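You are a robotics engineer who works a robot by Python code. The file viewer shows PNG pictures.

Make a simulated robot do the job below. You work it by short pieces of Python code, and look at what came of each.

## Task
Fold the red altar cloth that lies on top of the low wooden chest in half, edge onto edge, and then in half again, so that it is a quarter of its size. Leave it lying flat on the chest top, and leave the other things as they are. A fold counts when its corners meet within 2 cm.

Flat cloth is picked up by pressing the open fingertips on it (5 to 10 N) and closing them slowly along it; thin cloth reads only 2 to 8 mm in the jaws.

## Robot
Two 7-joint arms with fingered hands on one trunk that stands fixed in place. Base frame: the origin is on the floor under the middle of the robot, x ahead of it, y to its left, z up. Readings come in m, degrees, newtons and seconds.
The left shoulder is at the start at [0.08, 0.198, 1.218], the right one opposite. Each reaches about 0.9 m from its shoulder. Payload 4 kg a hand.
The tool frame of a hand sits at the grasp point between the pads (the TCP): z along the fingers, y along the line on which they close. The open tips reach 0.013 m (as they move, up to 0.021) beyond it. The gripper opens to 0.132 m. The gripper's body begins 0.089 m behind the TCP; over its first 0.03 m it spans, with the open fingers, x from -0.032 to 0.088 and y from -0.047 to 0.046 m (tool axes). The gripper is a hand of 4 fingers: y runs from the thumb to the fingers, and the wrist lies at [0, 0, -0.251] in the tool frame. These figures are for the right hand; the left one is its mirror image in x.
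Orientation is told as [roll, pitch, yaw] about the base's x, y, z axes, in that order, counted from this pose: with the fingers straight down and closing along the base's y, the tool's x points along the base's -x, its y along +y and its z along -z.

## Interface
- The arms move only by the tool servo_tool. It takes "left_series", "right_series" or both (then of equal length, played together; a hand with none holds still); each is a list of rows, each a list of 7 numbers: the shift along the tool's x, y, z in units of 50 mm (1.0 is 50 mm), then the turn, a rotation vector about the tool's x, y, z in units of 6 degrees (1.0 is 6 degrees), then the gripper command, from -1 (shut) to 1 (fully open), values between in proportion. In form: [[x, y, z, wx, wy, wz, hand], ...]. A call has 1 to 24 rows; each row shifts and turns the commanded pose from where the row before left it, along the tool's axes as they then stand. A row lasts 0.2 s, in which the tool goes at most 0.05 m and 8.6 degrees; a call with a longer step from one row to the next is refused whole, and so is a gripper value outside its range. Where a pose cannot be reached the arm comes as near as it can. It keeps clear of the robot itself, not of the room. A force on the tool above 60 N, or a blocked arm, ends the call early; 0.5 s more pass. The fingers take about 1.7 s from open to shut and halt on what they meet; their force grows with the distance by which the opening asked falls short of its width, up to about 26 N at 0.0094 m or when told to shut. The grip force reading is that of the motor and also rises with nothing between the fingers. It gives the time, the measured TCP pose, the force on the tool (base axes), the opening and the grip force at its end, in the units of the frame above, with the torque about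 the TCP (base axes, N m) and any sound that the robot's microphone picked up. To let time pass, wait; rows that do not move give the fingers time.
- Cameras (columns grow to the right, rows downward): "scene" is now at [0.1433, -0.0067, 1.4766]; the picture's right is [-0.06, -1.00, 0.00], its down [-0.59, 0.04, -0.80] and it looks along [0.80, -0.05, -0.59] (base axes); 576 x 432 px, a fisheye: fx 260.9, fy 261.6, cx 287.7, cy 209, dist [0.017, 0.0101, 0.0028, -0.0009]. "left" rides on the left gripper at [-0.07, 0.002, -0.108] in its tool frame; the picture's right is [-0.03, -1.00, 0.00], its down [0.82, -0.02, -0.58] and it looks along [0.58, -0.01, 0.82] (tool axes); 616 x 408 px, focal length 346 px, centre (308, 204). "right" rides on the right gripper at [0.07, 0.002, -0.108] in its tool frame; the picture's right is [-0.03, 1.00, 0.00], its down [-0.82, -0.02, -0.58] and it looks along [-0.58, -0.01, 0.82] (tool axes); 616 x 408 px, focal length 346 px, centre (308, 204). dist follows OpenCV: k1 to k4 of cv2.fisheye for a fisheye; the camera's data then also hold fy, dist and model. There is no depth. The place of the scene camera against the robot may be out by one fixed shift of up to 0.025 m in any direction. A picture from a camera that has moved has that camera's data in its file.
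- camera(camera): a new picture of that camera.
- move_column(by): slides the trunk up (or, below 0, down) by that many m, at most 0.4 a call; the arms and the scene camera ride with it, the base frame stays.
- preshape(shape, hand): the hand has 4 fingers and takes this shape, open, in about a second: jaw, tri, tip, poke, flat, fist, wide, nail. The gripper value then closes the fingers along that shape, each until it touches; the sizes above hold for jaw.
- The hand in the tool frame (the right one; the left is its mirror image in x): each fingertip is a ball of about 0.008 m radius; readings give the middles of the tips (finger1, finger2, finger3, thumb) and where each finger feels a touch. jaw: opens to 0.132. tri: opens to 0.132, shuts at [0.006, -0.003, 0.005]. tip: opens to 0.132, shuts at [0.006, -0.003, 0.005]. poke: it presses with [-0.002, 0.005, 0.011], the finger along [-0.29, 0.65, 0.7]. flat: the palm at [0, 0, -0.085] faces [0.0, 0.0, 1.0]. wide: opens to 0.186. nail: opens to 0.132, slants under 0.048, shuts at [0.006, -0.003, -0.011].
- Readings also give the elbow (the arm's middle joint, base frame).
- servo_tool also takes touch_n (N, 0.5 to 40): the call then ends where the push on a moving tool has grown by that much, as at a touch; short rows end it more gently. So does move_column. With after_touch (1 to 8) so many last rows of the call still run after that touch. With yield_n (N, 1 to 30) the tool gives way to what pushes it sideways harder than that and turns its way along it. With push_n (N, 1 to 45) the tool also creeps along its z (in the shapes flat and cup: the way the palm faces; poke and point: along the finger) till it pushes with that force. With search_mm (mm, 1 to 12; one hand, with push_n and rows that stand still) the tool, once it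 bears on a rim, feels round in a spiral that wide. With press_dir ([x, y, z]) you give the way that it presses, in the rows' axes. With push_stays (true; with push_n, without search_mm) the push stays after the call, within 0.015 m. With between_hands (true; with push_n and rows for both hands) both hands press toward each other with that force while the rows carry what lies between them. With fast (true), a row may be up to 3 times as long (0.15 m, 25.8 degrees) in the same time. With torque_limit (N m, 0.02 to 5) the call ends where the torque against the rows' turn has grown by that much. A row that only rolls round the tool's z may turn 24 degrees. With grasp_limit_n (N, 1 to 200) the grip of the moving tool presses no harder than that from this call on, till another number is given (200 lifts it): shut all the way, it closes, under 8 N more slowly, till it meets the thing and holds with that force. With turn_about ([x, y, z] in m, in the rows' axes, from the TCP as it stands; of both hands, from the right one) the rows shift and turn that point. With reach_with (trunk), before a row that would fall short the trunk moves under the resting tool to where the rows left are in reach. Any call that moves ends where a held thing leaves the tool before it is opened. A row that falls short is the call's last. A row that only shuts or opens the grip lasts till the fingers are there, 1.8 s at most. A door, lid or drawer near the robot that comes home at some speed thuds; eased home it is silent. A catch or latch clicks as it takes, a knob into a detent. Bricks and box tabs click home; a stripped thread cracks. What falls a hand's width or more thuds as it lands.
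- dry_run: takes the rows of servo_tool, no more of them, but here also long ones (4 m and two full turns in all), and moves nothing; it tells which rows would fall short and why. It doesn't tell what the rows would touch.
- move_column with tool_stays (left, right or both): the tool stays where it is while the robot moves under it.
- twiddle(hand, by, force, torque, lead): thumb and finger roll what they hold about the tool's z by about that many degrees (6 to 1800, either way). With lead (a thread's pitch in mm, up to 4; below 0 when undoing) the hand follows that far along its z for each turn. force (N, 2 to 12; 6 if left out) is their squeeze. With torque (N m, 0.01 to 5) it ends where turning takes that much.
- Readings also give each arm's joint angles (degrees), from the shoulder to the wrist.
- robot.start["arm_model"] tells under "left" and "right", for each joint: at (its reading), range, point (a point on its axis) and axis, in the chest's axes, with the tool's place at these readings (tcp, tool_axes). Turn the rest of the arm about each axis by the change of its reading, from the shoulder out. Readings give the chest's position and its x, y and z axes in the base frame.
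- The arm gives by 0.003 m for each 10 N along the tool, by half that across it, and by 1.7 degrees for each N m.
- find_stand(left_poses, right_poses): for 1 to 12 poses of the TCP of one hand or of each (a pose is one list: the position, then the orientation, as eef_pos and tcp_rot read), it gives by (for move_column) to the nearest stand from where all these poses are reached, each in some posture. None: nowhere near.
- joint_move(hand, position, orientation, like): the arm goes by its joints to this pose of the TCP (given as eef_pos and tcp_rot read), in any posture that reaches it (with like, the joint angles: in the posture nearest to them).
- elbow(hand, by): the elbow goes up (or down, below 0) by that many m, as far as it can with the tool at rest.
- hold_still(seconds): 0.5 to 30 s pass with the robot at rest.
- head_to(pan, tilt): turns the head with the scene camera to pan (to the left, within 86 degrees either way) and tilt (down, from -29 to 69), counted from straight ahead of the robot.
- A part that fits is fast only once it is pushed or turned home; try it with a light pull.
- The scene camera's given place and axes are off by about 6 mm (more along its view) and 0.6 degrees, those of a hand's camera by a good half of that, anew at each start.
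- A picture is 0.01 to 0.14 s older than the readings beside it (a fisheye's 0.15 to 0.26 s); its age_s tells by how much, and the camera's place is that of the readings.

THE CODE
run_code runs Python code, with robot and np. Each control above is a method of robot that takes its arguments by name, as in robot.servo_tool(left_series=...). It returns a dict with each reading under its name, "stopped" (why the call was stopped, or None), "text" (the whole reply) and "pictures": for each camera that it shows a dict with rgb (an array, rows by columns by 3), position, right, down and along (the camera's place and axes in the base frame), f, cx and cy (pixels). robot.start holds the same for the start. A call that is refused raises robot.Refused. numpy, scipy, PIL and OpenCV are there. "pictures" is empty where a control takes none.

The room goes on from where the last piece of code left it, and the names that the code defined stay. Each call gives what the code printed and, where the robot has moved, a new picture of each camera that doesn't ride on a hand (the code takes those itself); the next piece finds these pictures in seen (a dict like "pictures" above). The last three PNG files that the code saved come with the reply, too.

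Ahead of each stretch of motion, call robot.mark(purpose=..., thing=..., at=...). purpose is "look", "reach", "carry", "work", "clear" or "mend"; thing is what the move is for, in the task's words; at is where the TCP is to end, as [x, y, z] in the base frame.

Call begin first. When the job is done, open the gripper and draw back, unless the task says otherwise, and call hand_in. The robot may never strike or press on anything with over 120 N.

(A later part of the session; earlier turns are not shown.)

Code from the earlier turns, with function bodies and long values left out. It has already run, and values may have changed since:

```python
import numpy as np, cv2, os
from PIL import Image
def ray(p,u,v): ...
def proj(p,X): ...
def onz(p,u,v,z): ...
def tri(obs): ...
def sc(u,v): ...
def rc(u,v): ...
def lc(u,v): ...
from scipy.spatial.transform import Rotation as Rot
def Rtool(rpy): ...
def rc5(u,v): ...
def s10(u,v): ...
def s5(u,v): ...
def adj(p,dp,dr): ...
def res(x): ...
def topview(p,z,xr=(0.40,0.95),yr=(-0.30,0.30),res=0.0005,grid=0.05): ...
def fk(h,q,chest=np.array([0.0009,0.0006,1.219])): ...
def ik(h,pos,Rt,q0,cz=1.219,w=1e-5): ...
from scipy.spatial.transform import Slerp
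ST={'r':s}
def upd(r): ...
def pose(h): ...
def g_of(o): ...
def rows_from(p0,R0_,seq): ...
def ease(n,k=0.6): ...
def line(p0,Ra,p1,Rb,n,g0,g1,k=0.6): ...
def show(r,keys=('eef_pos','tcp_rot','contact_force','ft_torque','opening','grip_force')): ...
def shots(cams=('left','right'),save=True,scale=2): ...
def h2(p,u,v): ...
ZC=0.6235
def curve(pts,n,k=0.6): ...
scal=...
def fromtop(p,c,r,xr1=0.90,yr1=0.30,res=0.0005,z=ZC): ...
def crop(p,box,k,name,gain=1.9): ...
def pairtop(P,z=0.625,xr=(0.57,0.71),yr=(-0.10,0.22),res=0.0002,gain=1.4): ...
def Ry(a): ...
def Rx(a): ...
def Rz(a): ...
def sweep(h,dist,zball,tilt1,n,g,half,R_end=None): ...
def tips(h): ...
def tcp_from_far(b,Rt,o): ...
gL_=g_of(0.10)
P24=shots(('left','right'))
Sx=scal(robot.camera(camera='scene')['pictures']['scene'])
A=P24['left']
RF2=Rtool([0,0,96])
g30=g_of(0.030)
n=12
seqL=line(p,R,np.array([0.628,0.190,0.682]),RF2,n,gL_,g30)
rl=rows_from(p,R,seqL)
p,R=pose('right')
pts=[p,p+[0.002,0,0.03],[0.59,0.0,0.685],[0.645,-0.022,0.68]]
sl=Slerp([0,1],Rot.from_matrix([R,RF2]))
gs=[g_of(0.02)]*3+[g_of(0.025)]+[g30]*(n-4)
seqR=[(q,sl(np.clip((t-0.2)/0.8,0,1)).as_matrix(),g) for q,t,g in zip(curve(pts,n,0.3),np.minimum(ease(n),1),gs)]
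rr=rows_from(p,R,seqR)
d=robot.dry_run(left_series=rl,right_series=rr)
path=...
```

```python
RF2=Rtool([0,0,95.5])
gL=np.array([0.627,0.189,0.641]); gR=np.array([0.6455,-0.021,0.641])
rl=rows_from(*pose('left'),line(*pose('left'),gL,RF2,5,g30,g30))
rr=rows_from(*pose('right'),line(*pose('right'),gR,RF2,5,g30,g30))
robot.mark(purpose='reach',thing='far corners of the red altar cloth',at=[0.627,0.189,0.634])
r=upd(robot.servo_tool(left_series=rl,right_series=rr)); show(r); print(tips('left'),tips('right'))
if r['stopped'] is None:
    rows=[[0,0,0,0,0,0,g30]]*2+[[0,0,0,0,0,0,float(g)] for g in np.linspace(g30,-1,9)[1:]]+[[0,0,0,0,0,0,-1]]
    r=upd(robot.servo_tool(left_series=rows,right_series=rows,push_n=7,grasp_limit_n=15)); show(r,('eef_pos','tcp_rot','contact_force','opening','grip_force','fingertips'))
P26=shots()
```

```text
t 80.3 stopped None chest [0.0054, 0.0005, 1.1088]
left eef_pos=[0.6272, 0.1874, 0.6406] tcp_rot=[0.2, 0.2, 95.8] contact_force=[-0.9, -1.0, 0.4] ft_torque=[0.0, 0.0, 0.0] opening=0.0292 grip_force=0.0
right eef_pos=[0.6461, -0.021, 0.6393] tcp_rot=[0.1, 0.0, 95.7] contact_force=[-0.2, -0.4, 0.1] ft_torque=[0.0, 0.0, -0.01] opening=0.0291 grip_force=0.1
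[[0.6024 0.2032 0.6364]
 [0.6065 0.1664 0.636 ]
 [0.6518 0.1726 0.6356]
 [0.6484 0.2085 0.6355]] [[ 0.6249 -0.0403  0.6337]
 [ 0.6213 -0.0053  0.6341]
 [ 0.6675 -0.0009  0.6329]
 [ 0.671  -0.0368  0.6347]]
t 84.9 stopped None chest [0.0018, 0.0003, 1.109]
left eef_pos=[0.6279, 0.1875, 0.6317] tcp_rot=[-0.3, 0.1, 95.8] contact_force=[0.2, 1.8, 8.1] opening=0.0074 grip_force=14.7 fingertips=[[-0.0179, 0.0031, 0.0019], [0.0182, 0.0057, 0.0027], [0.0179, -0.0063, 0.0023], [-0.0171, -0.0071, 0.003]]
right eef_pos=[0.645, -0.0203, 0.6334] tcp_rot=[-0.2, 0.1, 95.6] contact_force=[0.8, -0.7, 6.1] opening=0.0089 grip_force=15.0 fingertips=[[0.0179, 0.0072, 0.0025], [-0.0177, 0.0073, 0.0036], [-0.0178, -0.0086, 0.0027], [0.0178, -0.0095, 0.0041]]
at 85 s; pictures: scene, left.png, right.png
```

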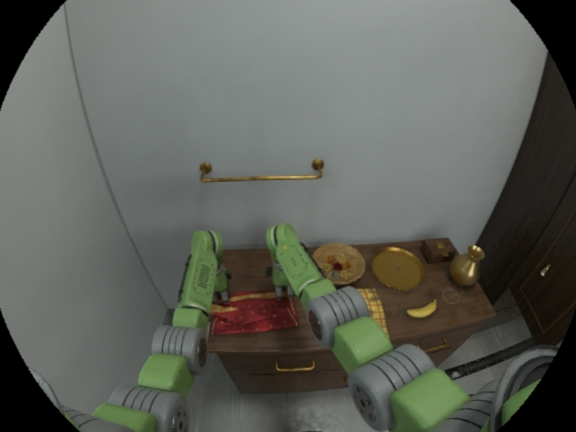

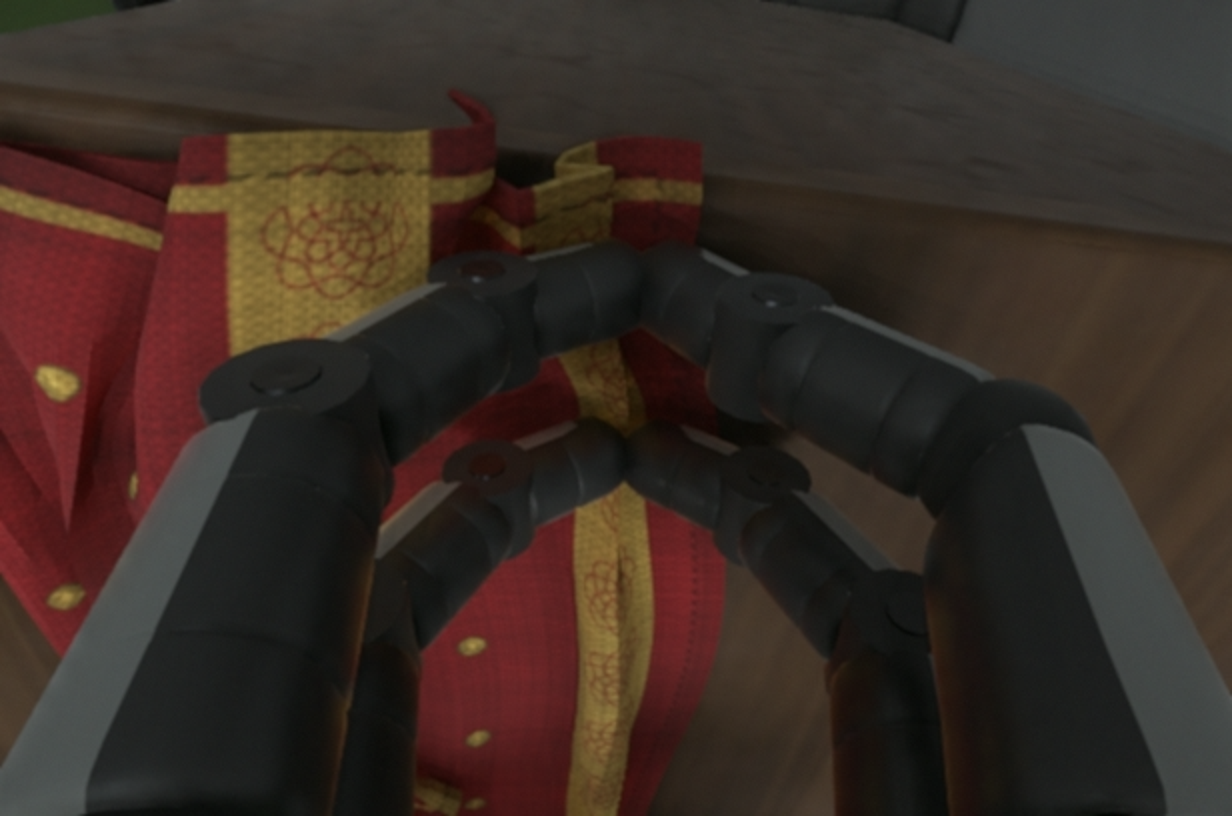

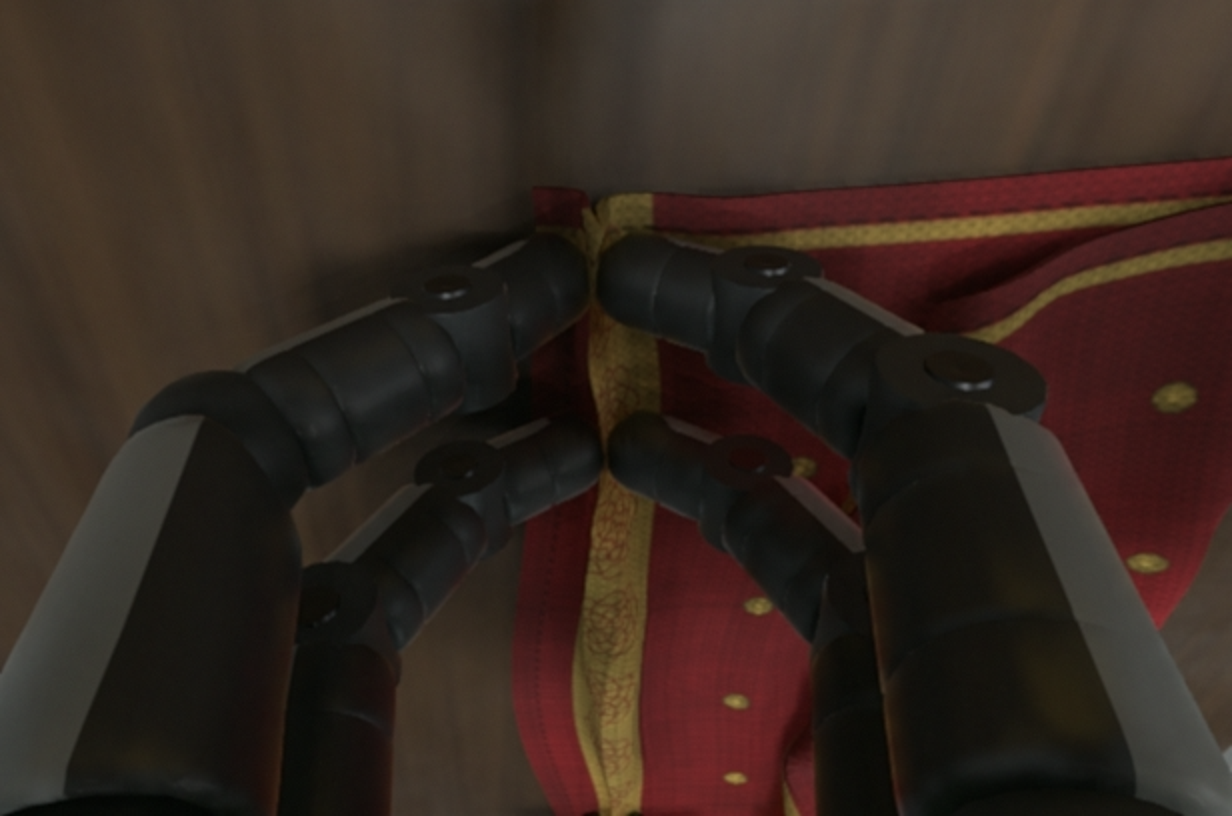

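```python
ser={}
for h in ['left','right']:
    p,R=pose(h)
    ser[h]=rows_from(p,R,[(p+[0,0,z],R,-1) for z in (0.005,0.014,0.024,0.032)])
robot.mark(purpose='work',thing='red altar cloth, first fold: lift it by the far edge until it hangs',at=[0.67,0.155,0.965])
r=upd(robot.servo_tool(left_series=ser['left'],right_series=ser['right'])); show(r,('eef_pos','tcp_rot','contact_force','opening','grip_force','fingertips'))
P27=shots()
```

```text
t 86.0 stopped stopped in row 4 (left hand): the held thing left the tool; the commanded pose is now the measured one chest [0.0043, 0.0009, 1.109]
left eef_pos=[0.6264, 0.1885, 0.6414] tcp_rot=[0.2, 0.2, 95.8] contact_force=[-0.6, -0.8, -0.1] opening=0.0017 grip_force=0.0 fingertips=[[-0.0176, 0.0051, 0.0049], [0.0181, 0.0089, 0.0044], [0.0183, -0.0102, 0.0045], [-0.0181, -0.0088, 0.0046]]
right eef_pos=[0.645, -0.0203, 0.6415] tcp_rot=[0.2, 0.0, 95.5] contact_force=[0.1, 0.1, -0.1] opening=0.0085 grip_force=14.6 fingertips=[[0.0179, 0.0072, 0.0025], [-0.0177, 0.0073, 0.0036], [-0.0178, -0.0086, 0.0027], [0.0181, -0.0079, 0.0031]]
at 87 s; pictures: scene, left.png, right.png
```

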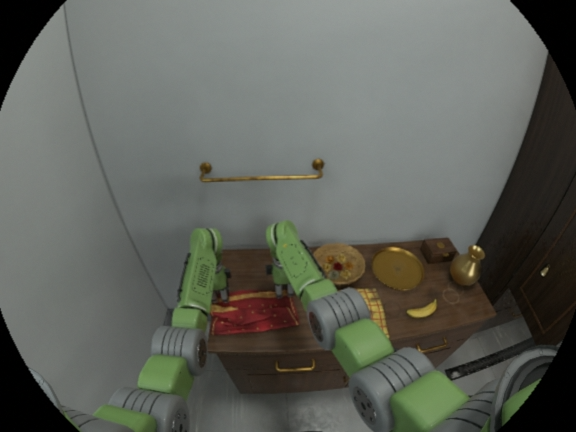

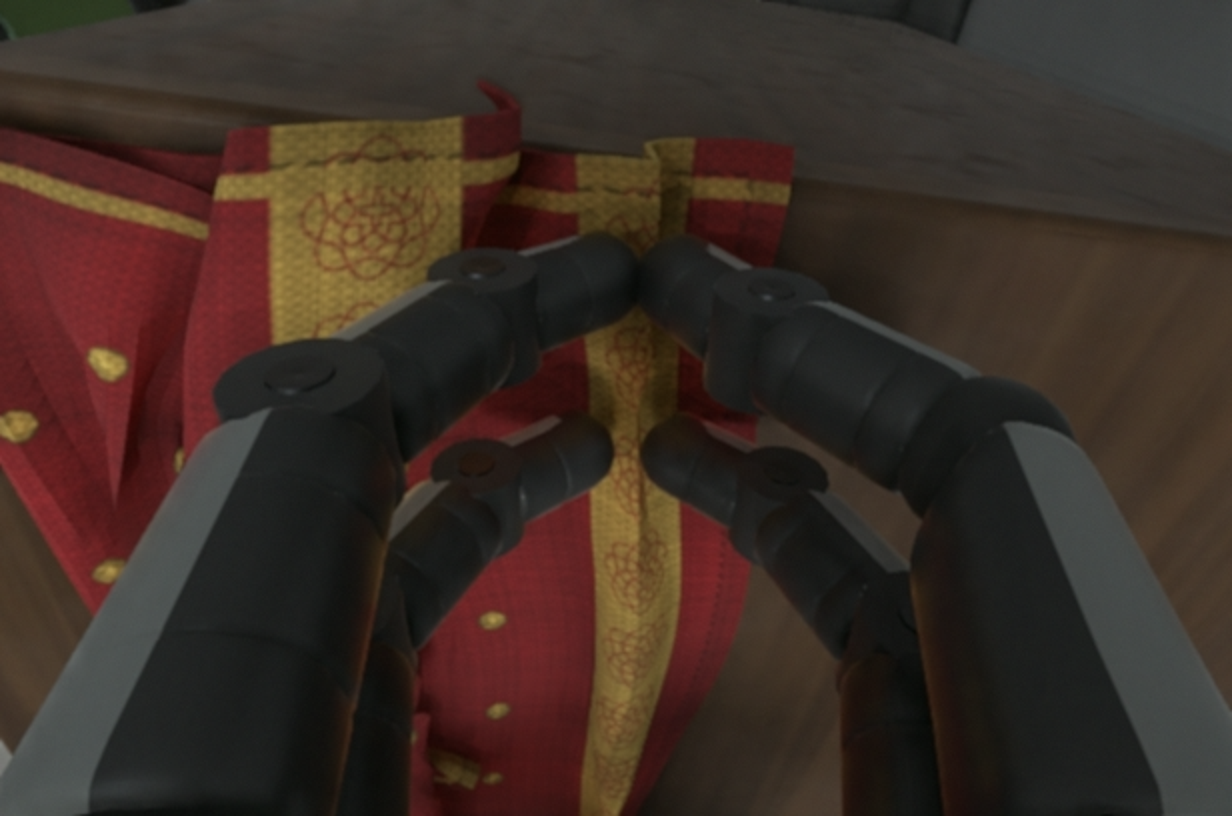

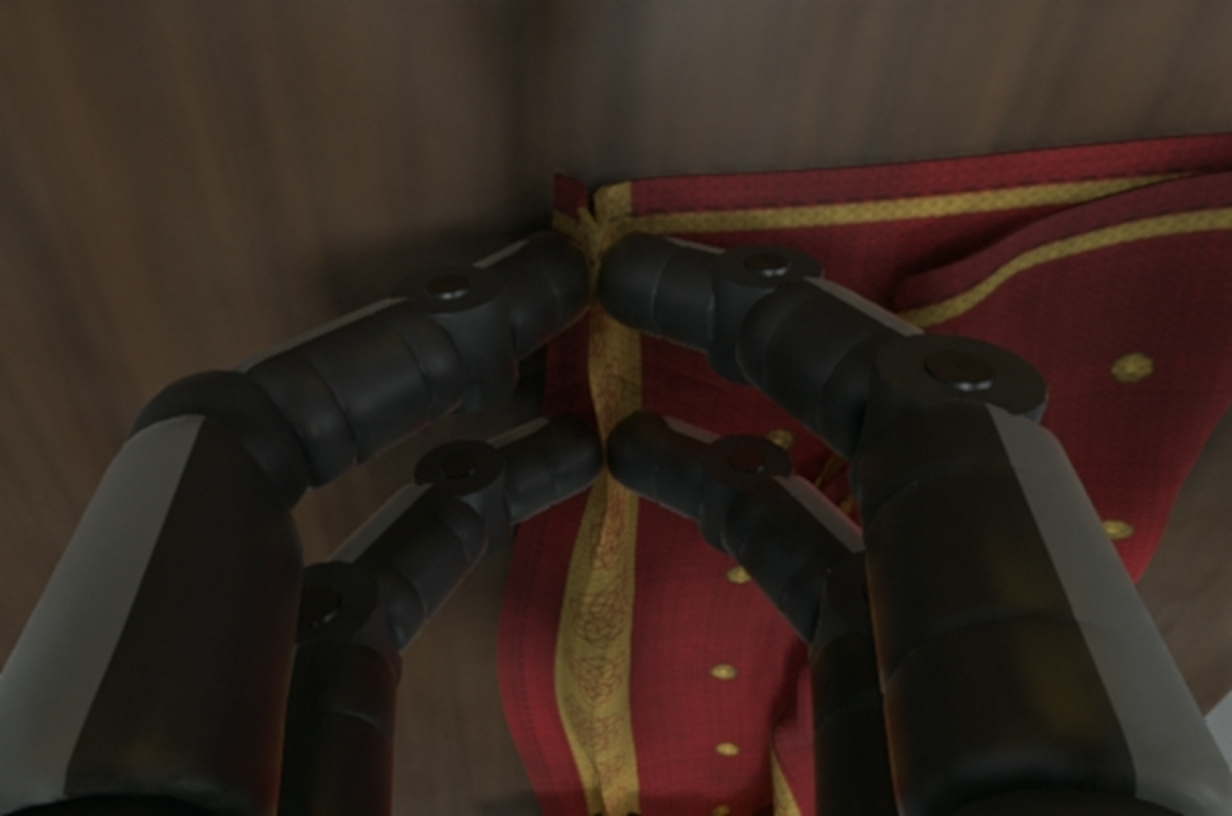

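```python
Image.fromarray(topview(P27['left'],0.624,xr=(0.57,0.69),yr=(0.10,0.25),res=0.00012,grid=0.01)).point(lambda v:min(255,int(v*1.5))).save('topL.png')
print(tips('left'),tips('right'))
```

```text
[[0.6195 0.2055 0.6365]
 [0.6194 0.1696 0.6371]
 [0.6384 0.1713 0.6369]
 [0.6333 0.2074 0.6367]] [[ 0.6395 -0.0388  0.639 ]
 [ 0.636  -0.0034  0.6379]
 [ 0.6518 -0.0018  0.6388]
 [ 0.6546 -0.0376  0.6384]]
at 87 s; pictures: topL.png
```

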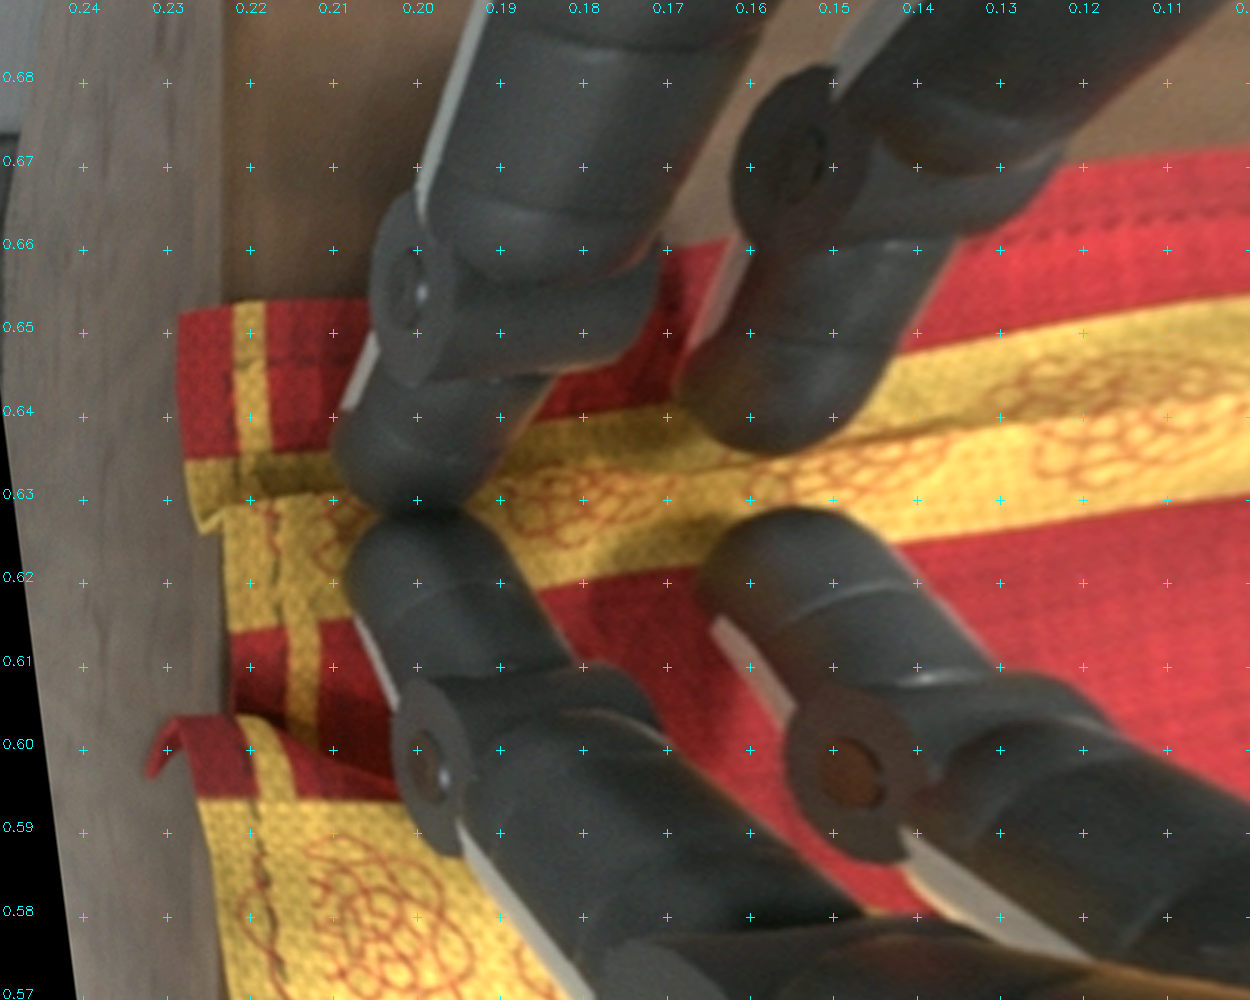

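```python
g37=g_of(0.037)
p,R=pose('left')
tg=np.array([0.627,0.1875,0.641])
seq=[(tg+[0,0,0.002],RF2,g_of(0.014)),(tg+[0,0,0.002],RF2,g_of(0.027)),(tg+[0,0,0.001],RF2,g37),(tg,RF2,g37)]
robot.mark(purpose='mend',thing='far left corner of the red altar cloth: pinch it anew',at=[0.627,0.1875,0.633])
r=upd(robot.servo_tool(left_series=rows_from(p,R,seq))); show(r); print(tips('left'))
P28=shots(('left',))
```

```text
t 88.6 stopped None chest [0.0053, 0.0011, 1.108]
left eef_pos=[0.6251, 0.1876, 0.6414] tcp_rot=[-0.2, 0.0, 95.6] contact_force=[1.0, 0.5, 0.4] ft_torque=[-0.01, -0.02, -0.02] opening=0.0368 grip_force=0.0
right eef_pos=[0.6446, -0.0204, 0.6418] tcp_rot=[0.1, 0.0, 95.5] contact_force=[-0.7, -0.5, -0.1] ft_torque=[-0.02, -0.01, 0.02] opening=0.0084 grip_force=15.0
[[0.5974 0.2027 0.6364]
 [0.6011 0.1673 0.6364]
 [0.6538 0.1719 0.6367]
 [0.6506 0.209  0.6353]]
at 89 s; pictures: scene, left.png
```

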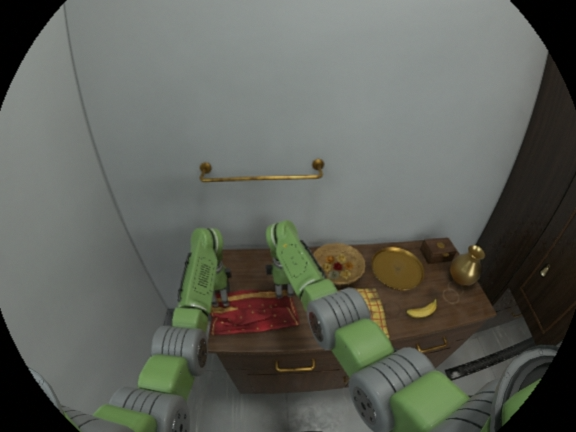

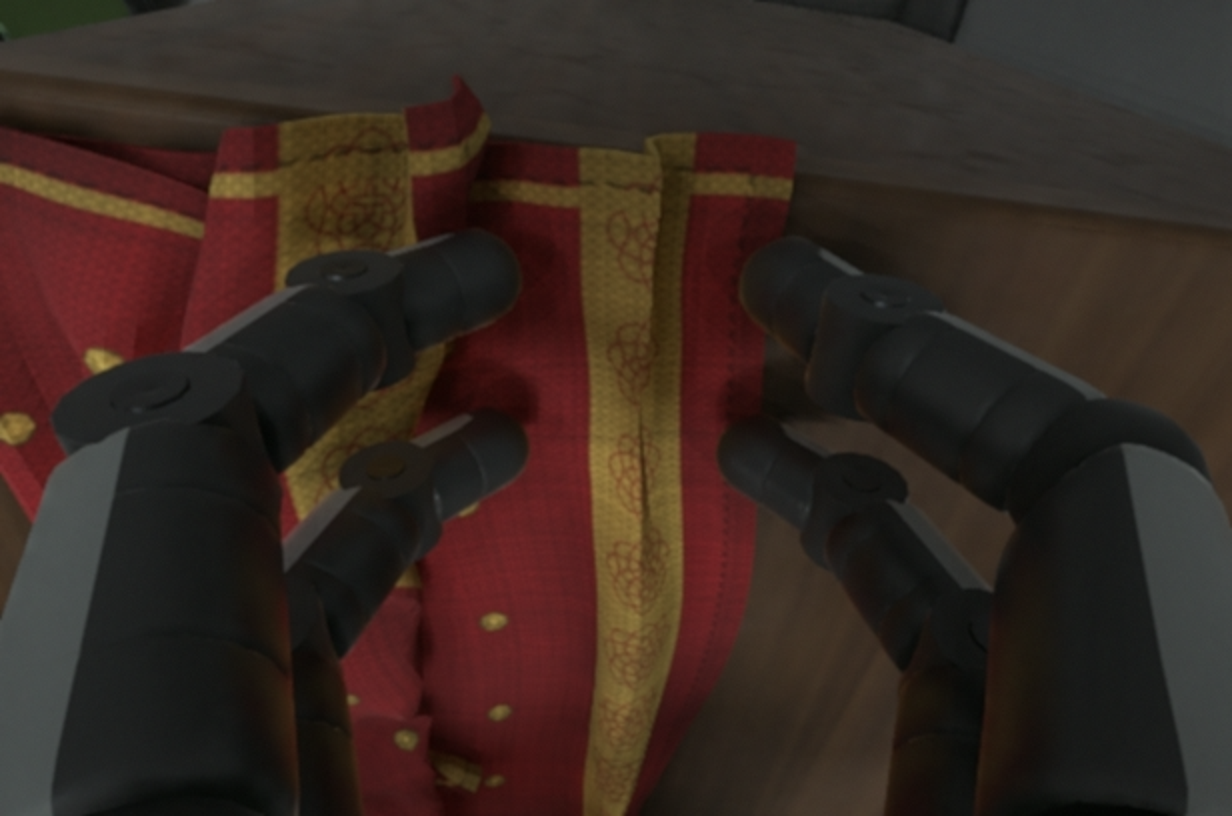

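```python
rows=[[0,-0.02,0.04,0,0,0,g37],[0,0,0,0,0,0,g37]]+[[0,0,0,0,0,0,float(g)] for g in np.linspace(g37,-1,11)[1:]]+[[0,0,0,0,0,0,-1]]
r=upd(robot.servo_tool(left_series=rows,push_n=7,grasp_limit_n=18)); show(r,('eef_pos','tcp_rot','contact_force','opening','grip_force','fingertips'))
P29=shots(('left',))
```

```text
t 93.2 stopped None chest [0.0032, -0.0002, 1.1087]
left eef_pos=[0.627, 0.1882, 0.632] tcp_rot=[-0.5, 0.0, 95.5] contact_force=[1.1, 1.0, 6.5] opening=0.0099 grip_force=18.4 fingertips=[[-0.0179, 0.0048, 0.0031], [0.018, 0.0079, 0.0033], [0.0177, -0.0068, 0.0023], [-0.018, -0.0101, 0.003]]
right eef_pos=[0.6441, -0.0216, 0.6423] tcp_rot=[0.1, 0.0, 95.5] contact_force=[-0.1, -0.3, -0.3] opening=0.0084 grip_force=15.1 fingertips=[[0.0179, 0.0072, 0.0025], [-0.0177, 0.0073, 0.0036], [-0.0178, -0.0086, 0.0027], [0.0181, -0.0079, 0.0031]]
at 93 s; pictures: scene, left.png
```

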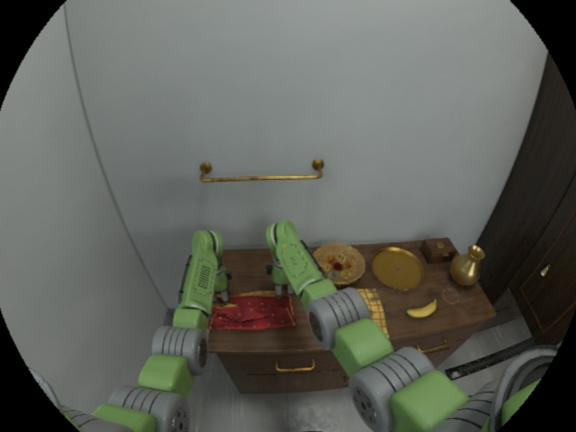

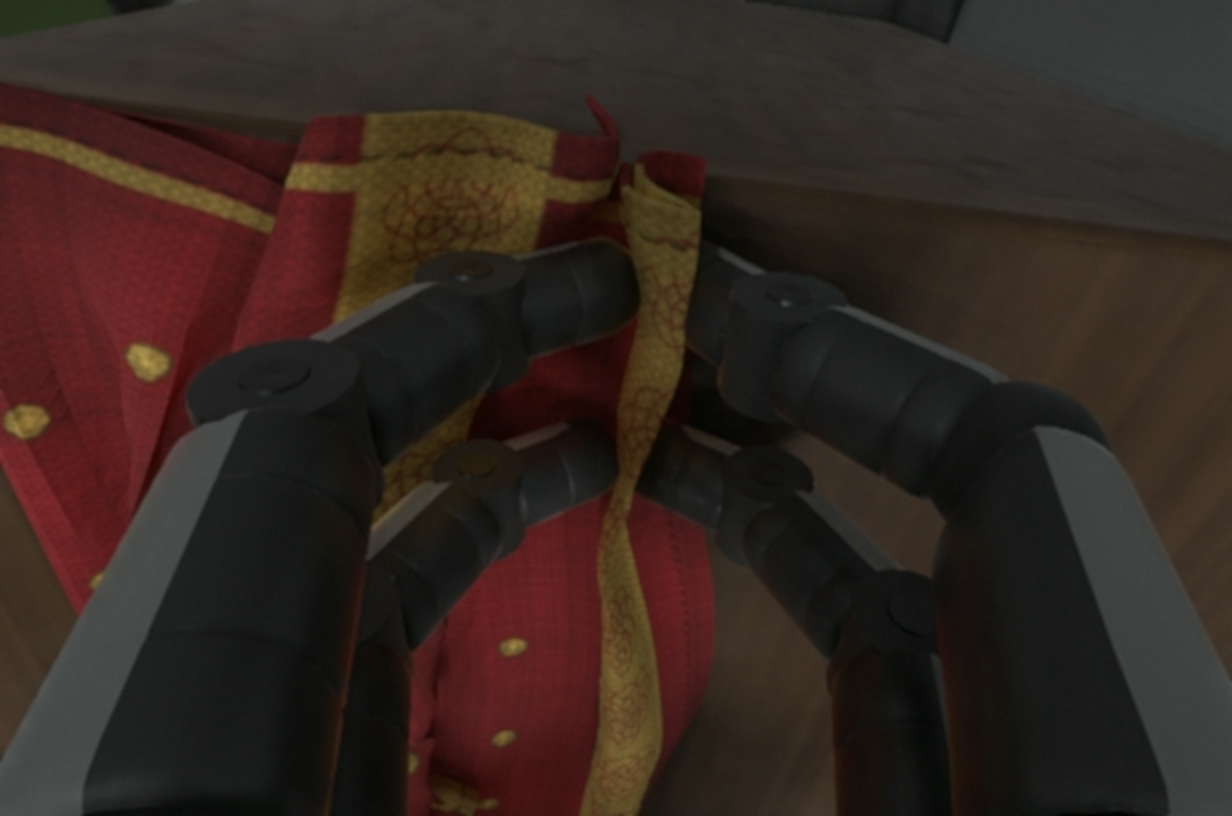

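```python
ser={}
for h in ['left','right']:
    p,R=pose(h)
    tg=np.array([p[0]+0.006,p[1]-0.008,0.715])
    ser[h]=rows_from(p,R,line(p,R,tg,RF2,6,-1,-1,0.4))
robot.mark(purpose='work',thing='red altar cloth, first fold: lift it by the far edge until it hangs',at=[0.67,0.155,0.965])
r=upd(robot.servo_tool(left_series=ser['left'],right_series=ser['right'])); show(r)
P30=shots()
```

```text
t 95.0 stopped None chest [0.0044, 0.001, 1.1088]
left eef_pos=[0.6337, 0.1778, 0.713] tcp_rot=[0.2, 0.0, 95.5] contact_force=[0.1, -0.4, 0.3] ft_torque=[0.04, 0.01, -0.03] opening=0.0098 grip_force=17.5
right eef_pos=[0.6507, -0.0278, 0.7148] tcp_rot=[0.1, -0.1, 95.5] contact_force=[0.5, 1.0, -0.2] ft_torque=[-0.02, -0.01, 0.02] opening=0.0084 grip_force=15.1
at 96 s; pictures: scene, left.png, right.png
```

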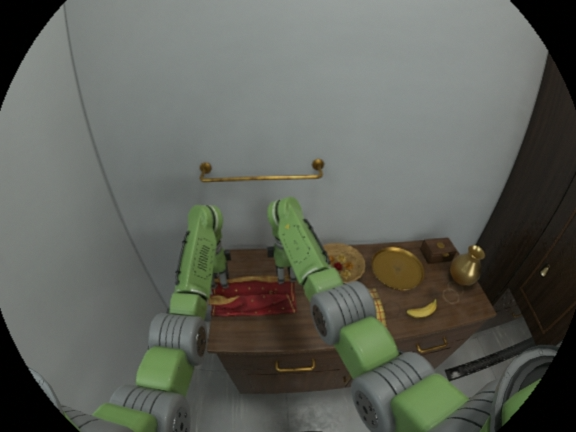

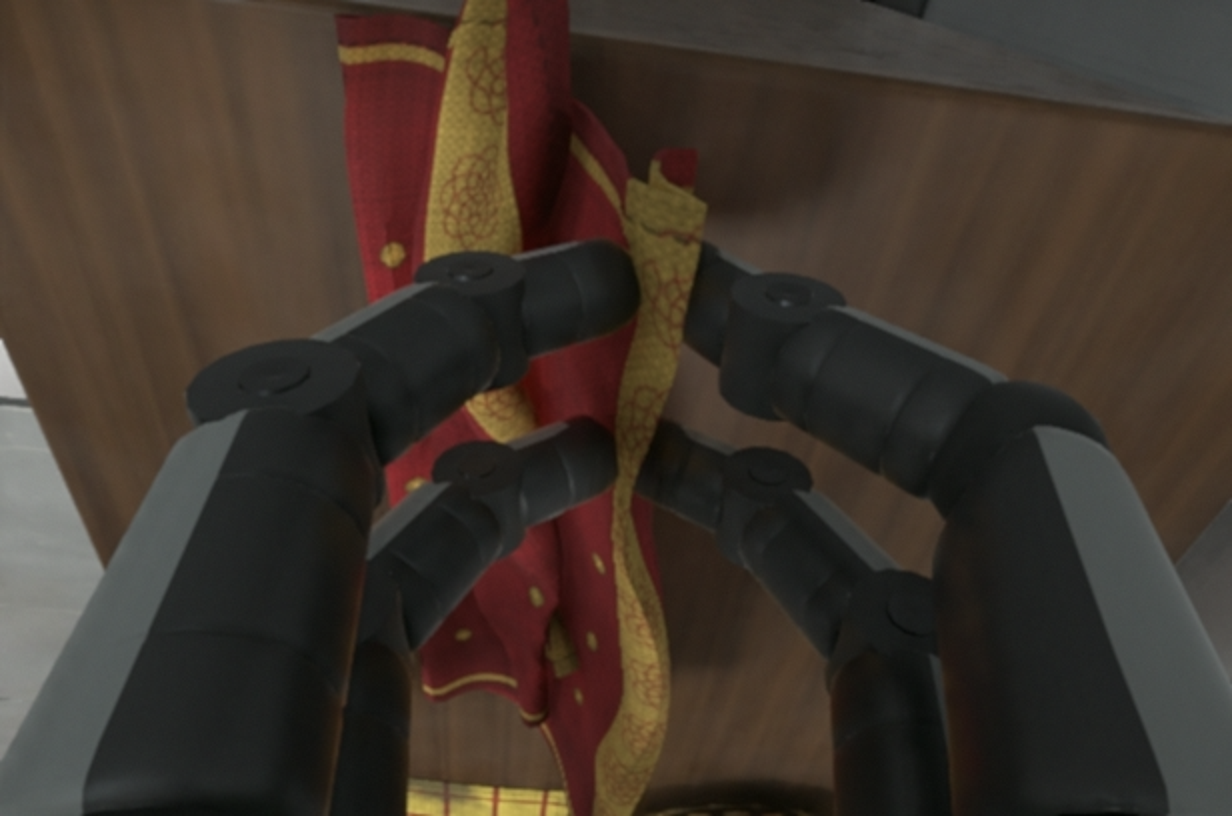

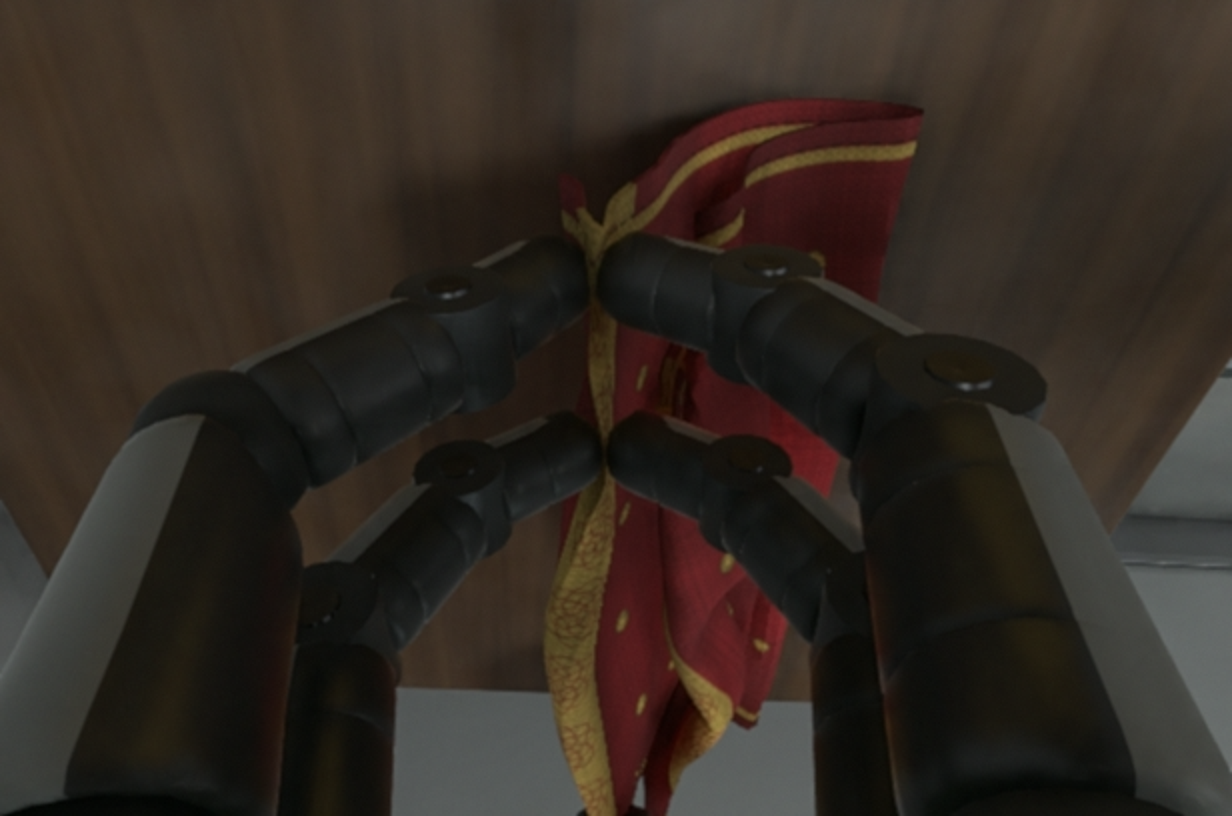

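```python
R90=Rtool([0,0,90])
ser={}
for h,tg in [('left',[0.660,0.155,0.955]),('right',[0.660,-0.058,0.970])]:
    p,R=pose(h)
    ser[h]=rows_from(p,R,line(p,R,np.array(tg),R90,16,-1,-1,0.7))
d=robot.dry_run(left_series=ser['left'],right_series=ser['right']);print(d['text'])
if 'every row is in reach' in d['text']:
    r=upd(robot.servo_tool(left_series=ser['left'],right_series=ser['right'])); show(r,('eef_pos','tcp_rot','opening','grip_force','joint angles'))
    P31=shots()
    P31['scene']=robot.camera(camera='scene')['pictures']['scene']
    crop(P31['scene'],(190,170,340,330),7,'s.png',1.5)
```

```text
every row is in reach
left fingertips at the last pose, as now bent (base frame): [[0.655, 0.174, 0.951], [0.652, 0.138, 0.951], [0.667, 0.138, 0.951], [0.67, 0.174, 0.951]]
right fingertips at the last pose, as now bent (base frame): [[0.652, -0.077, 0.967], [0.652, -0.041, 0.967], [0.667, -0.041, 0.967], [0.667, -0.077, 0.967]]
t 102.4 stopped None chest [0.0051, -0.0, 1.112]
left eef_pos=[0.66, 0.1552, 0.9538] tcp_rot=[0.3, 0.0, 90.1] opening=0.0098 grip_force=18.0 joint angles=[-4.2, 56.3, 51.1, 9.1, 110.8, 158.5, -64.8]
right eef_pos=[0.6579, -0.0579, 0.9698] tcp_rot=[0.0, 0.1, 90.2] opening=0.0084 grip_force=15.1 joint angles=[-13.6, 64.2, 43.1, 8.5, 113.2, 155.7, -53.3]
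at 104 s; pictures: scene, left.png, right.png, s.png
```

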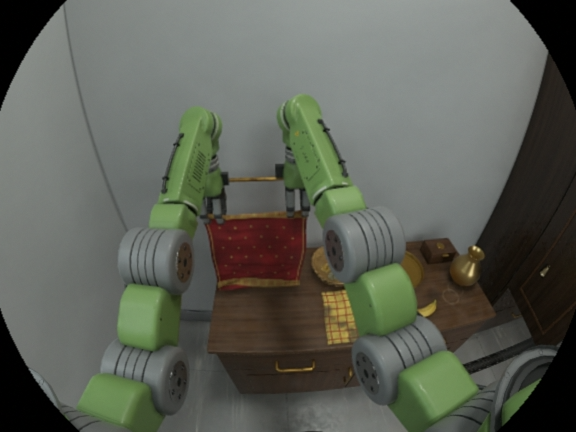

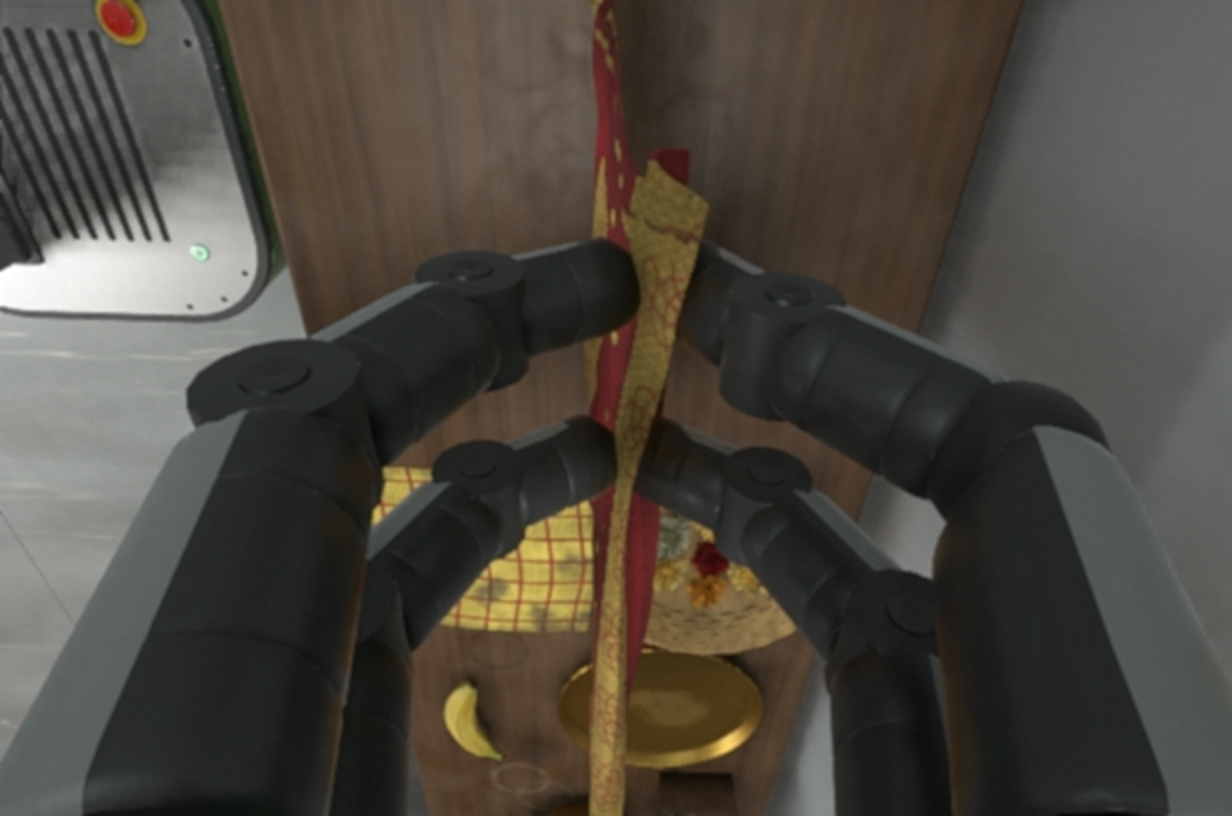

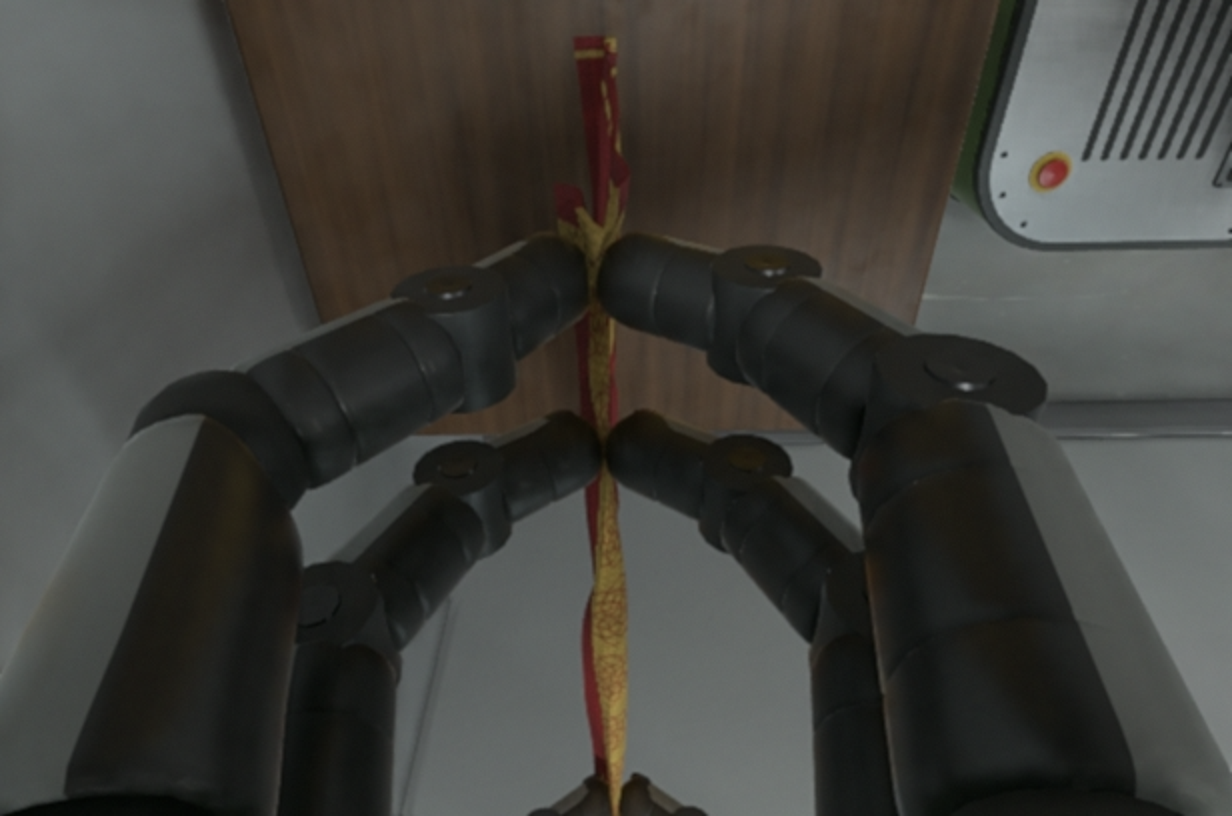

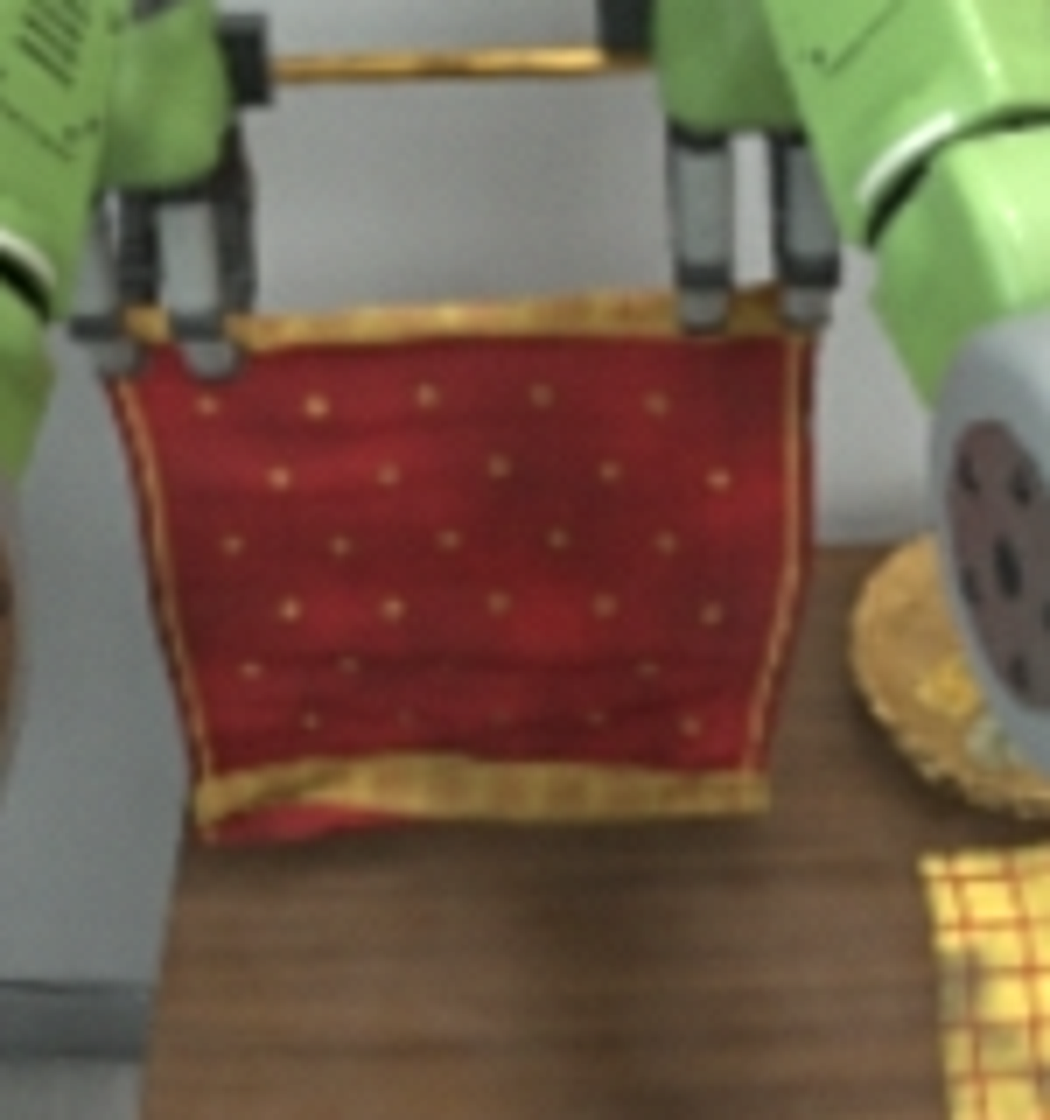

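```python
ser={}
for h,y,dz in [('left',0.155,0),('right',-0.058,0.015)]:
    p,R=pose(h)
    pts=[p,[0.655,y,0.932+dz],[0.63,y,0.905+dz],[0.56,y,0.838+dz],[0.478,y,0.756+dz]]
    ser[h]=rows_from(p,R,[(q,R90,-1) for q in curve(pts,22,0.6)])
d=robot.dry_run(left_series=ser['left'],right_series=ser['right']);print(d['text'])
if 'every row is in reach' in d['text']:
    robot.mark(purpose='work',thing='red altar cloth, first fold: lay the lower half down',at=[0.478,0.155,0.756])
    r=upd(robot.servo_tool(left_series=ser['left'],right_series=ser['right'])); show(r,('eef_pos','tcp_rot','opening','grip_force','joint angles'))
    P32=shots()
    P32['scene']=robot.camera(camera='scene')['pictures']['scene']
    Image.fromarray(topview(scal(P32['scene']),ZC,xr=(0.42,0.76),yr=(-0.14,0.26),res=0.0004,grid=0.02)).save('topS.png')
```

```text
every row is in reach
left fingertips at the last pose, as now bent (base frame): [[0.474, 0.175, 0.752], [0.471, 0.139, 0.752], [0.486, 0.139, 0.753], [0.489, 0.176, 0.753]]
right fingertips at the last pose, as now bent (base frame): [[0.472, -0.077, 0.768], [0.472, -0.041, 0.768], [0.487, -0.041, 0.768], [0.487, -0.077, 0.768]]
t 111.4 stopped None chest [0.0027, -0.0002, 1.1085]
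left eef_pos=[0.4787, 0.1564, 0.7566] tcp_rot=[-0.3, 0.0, 89.6] opening=0.0098 grip_force=18.1 joint angles=[-6.0, -22.5, 89.0, 47.1, 118.8, 149.3, -55.5]
right eef_pos=[0.478, -0.059, 0.7704] tcp_rot=[-0.2, -0.1, 89.8] opening=0.0084 grip_force=15.2 joint angles=[-19.2, -15.5, 87.7, 42.3, 117.0, 151.4, -43.6]
at 113 s; pictures: scene, left.png, right.png, topS.png
```

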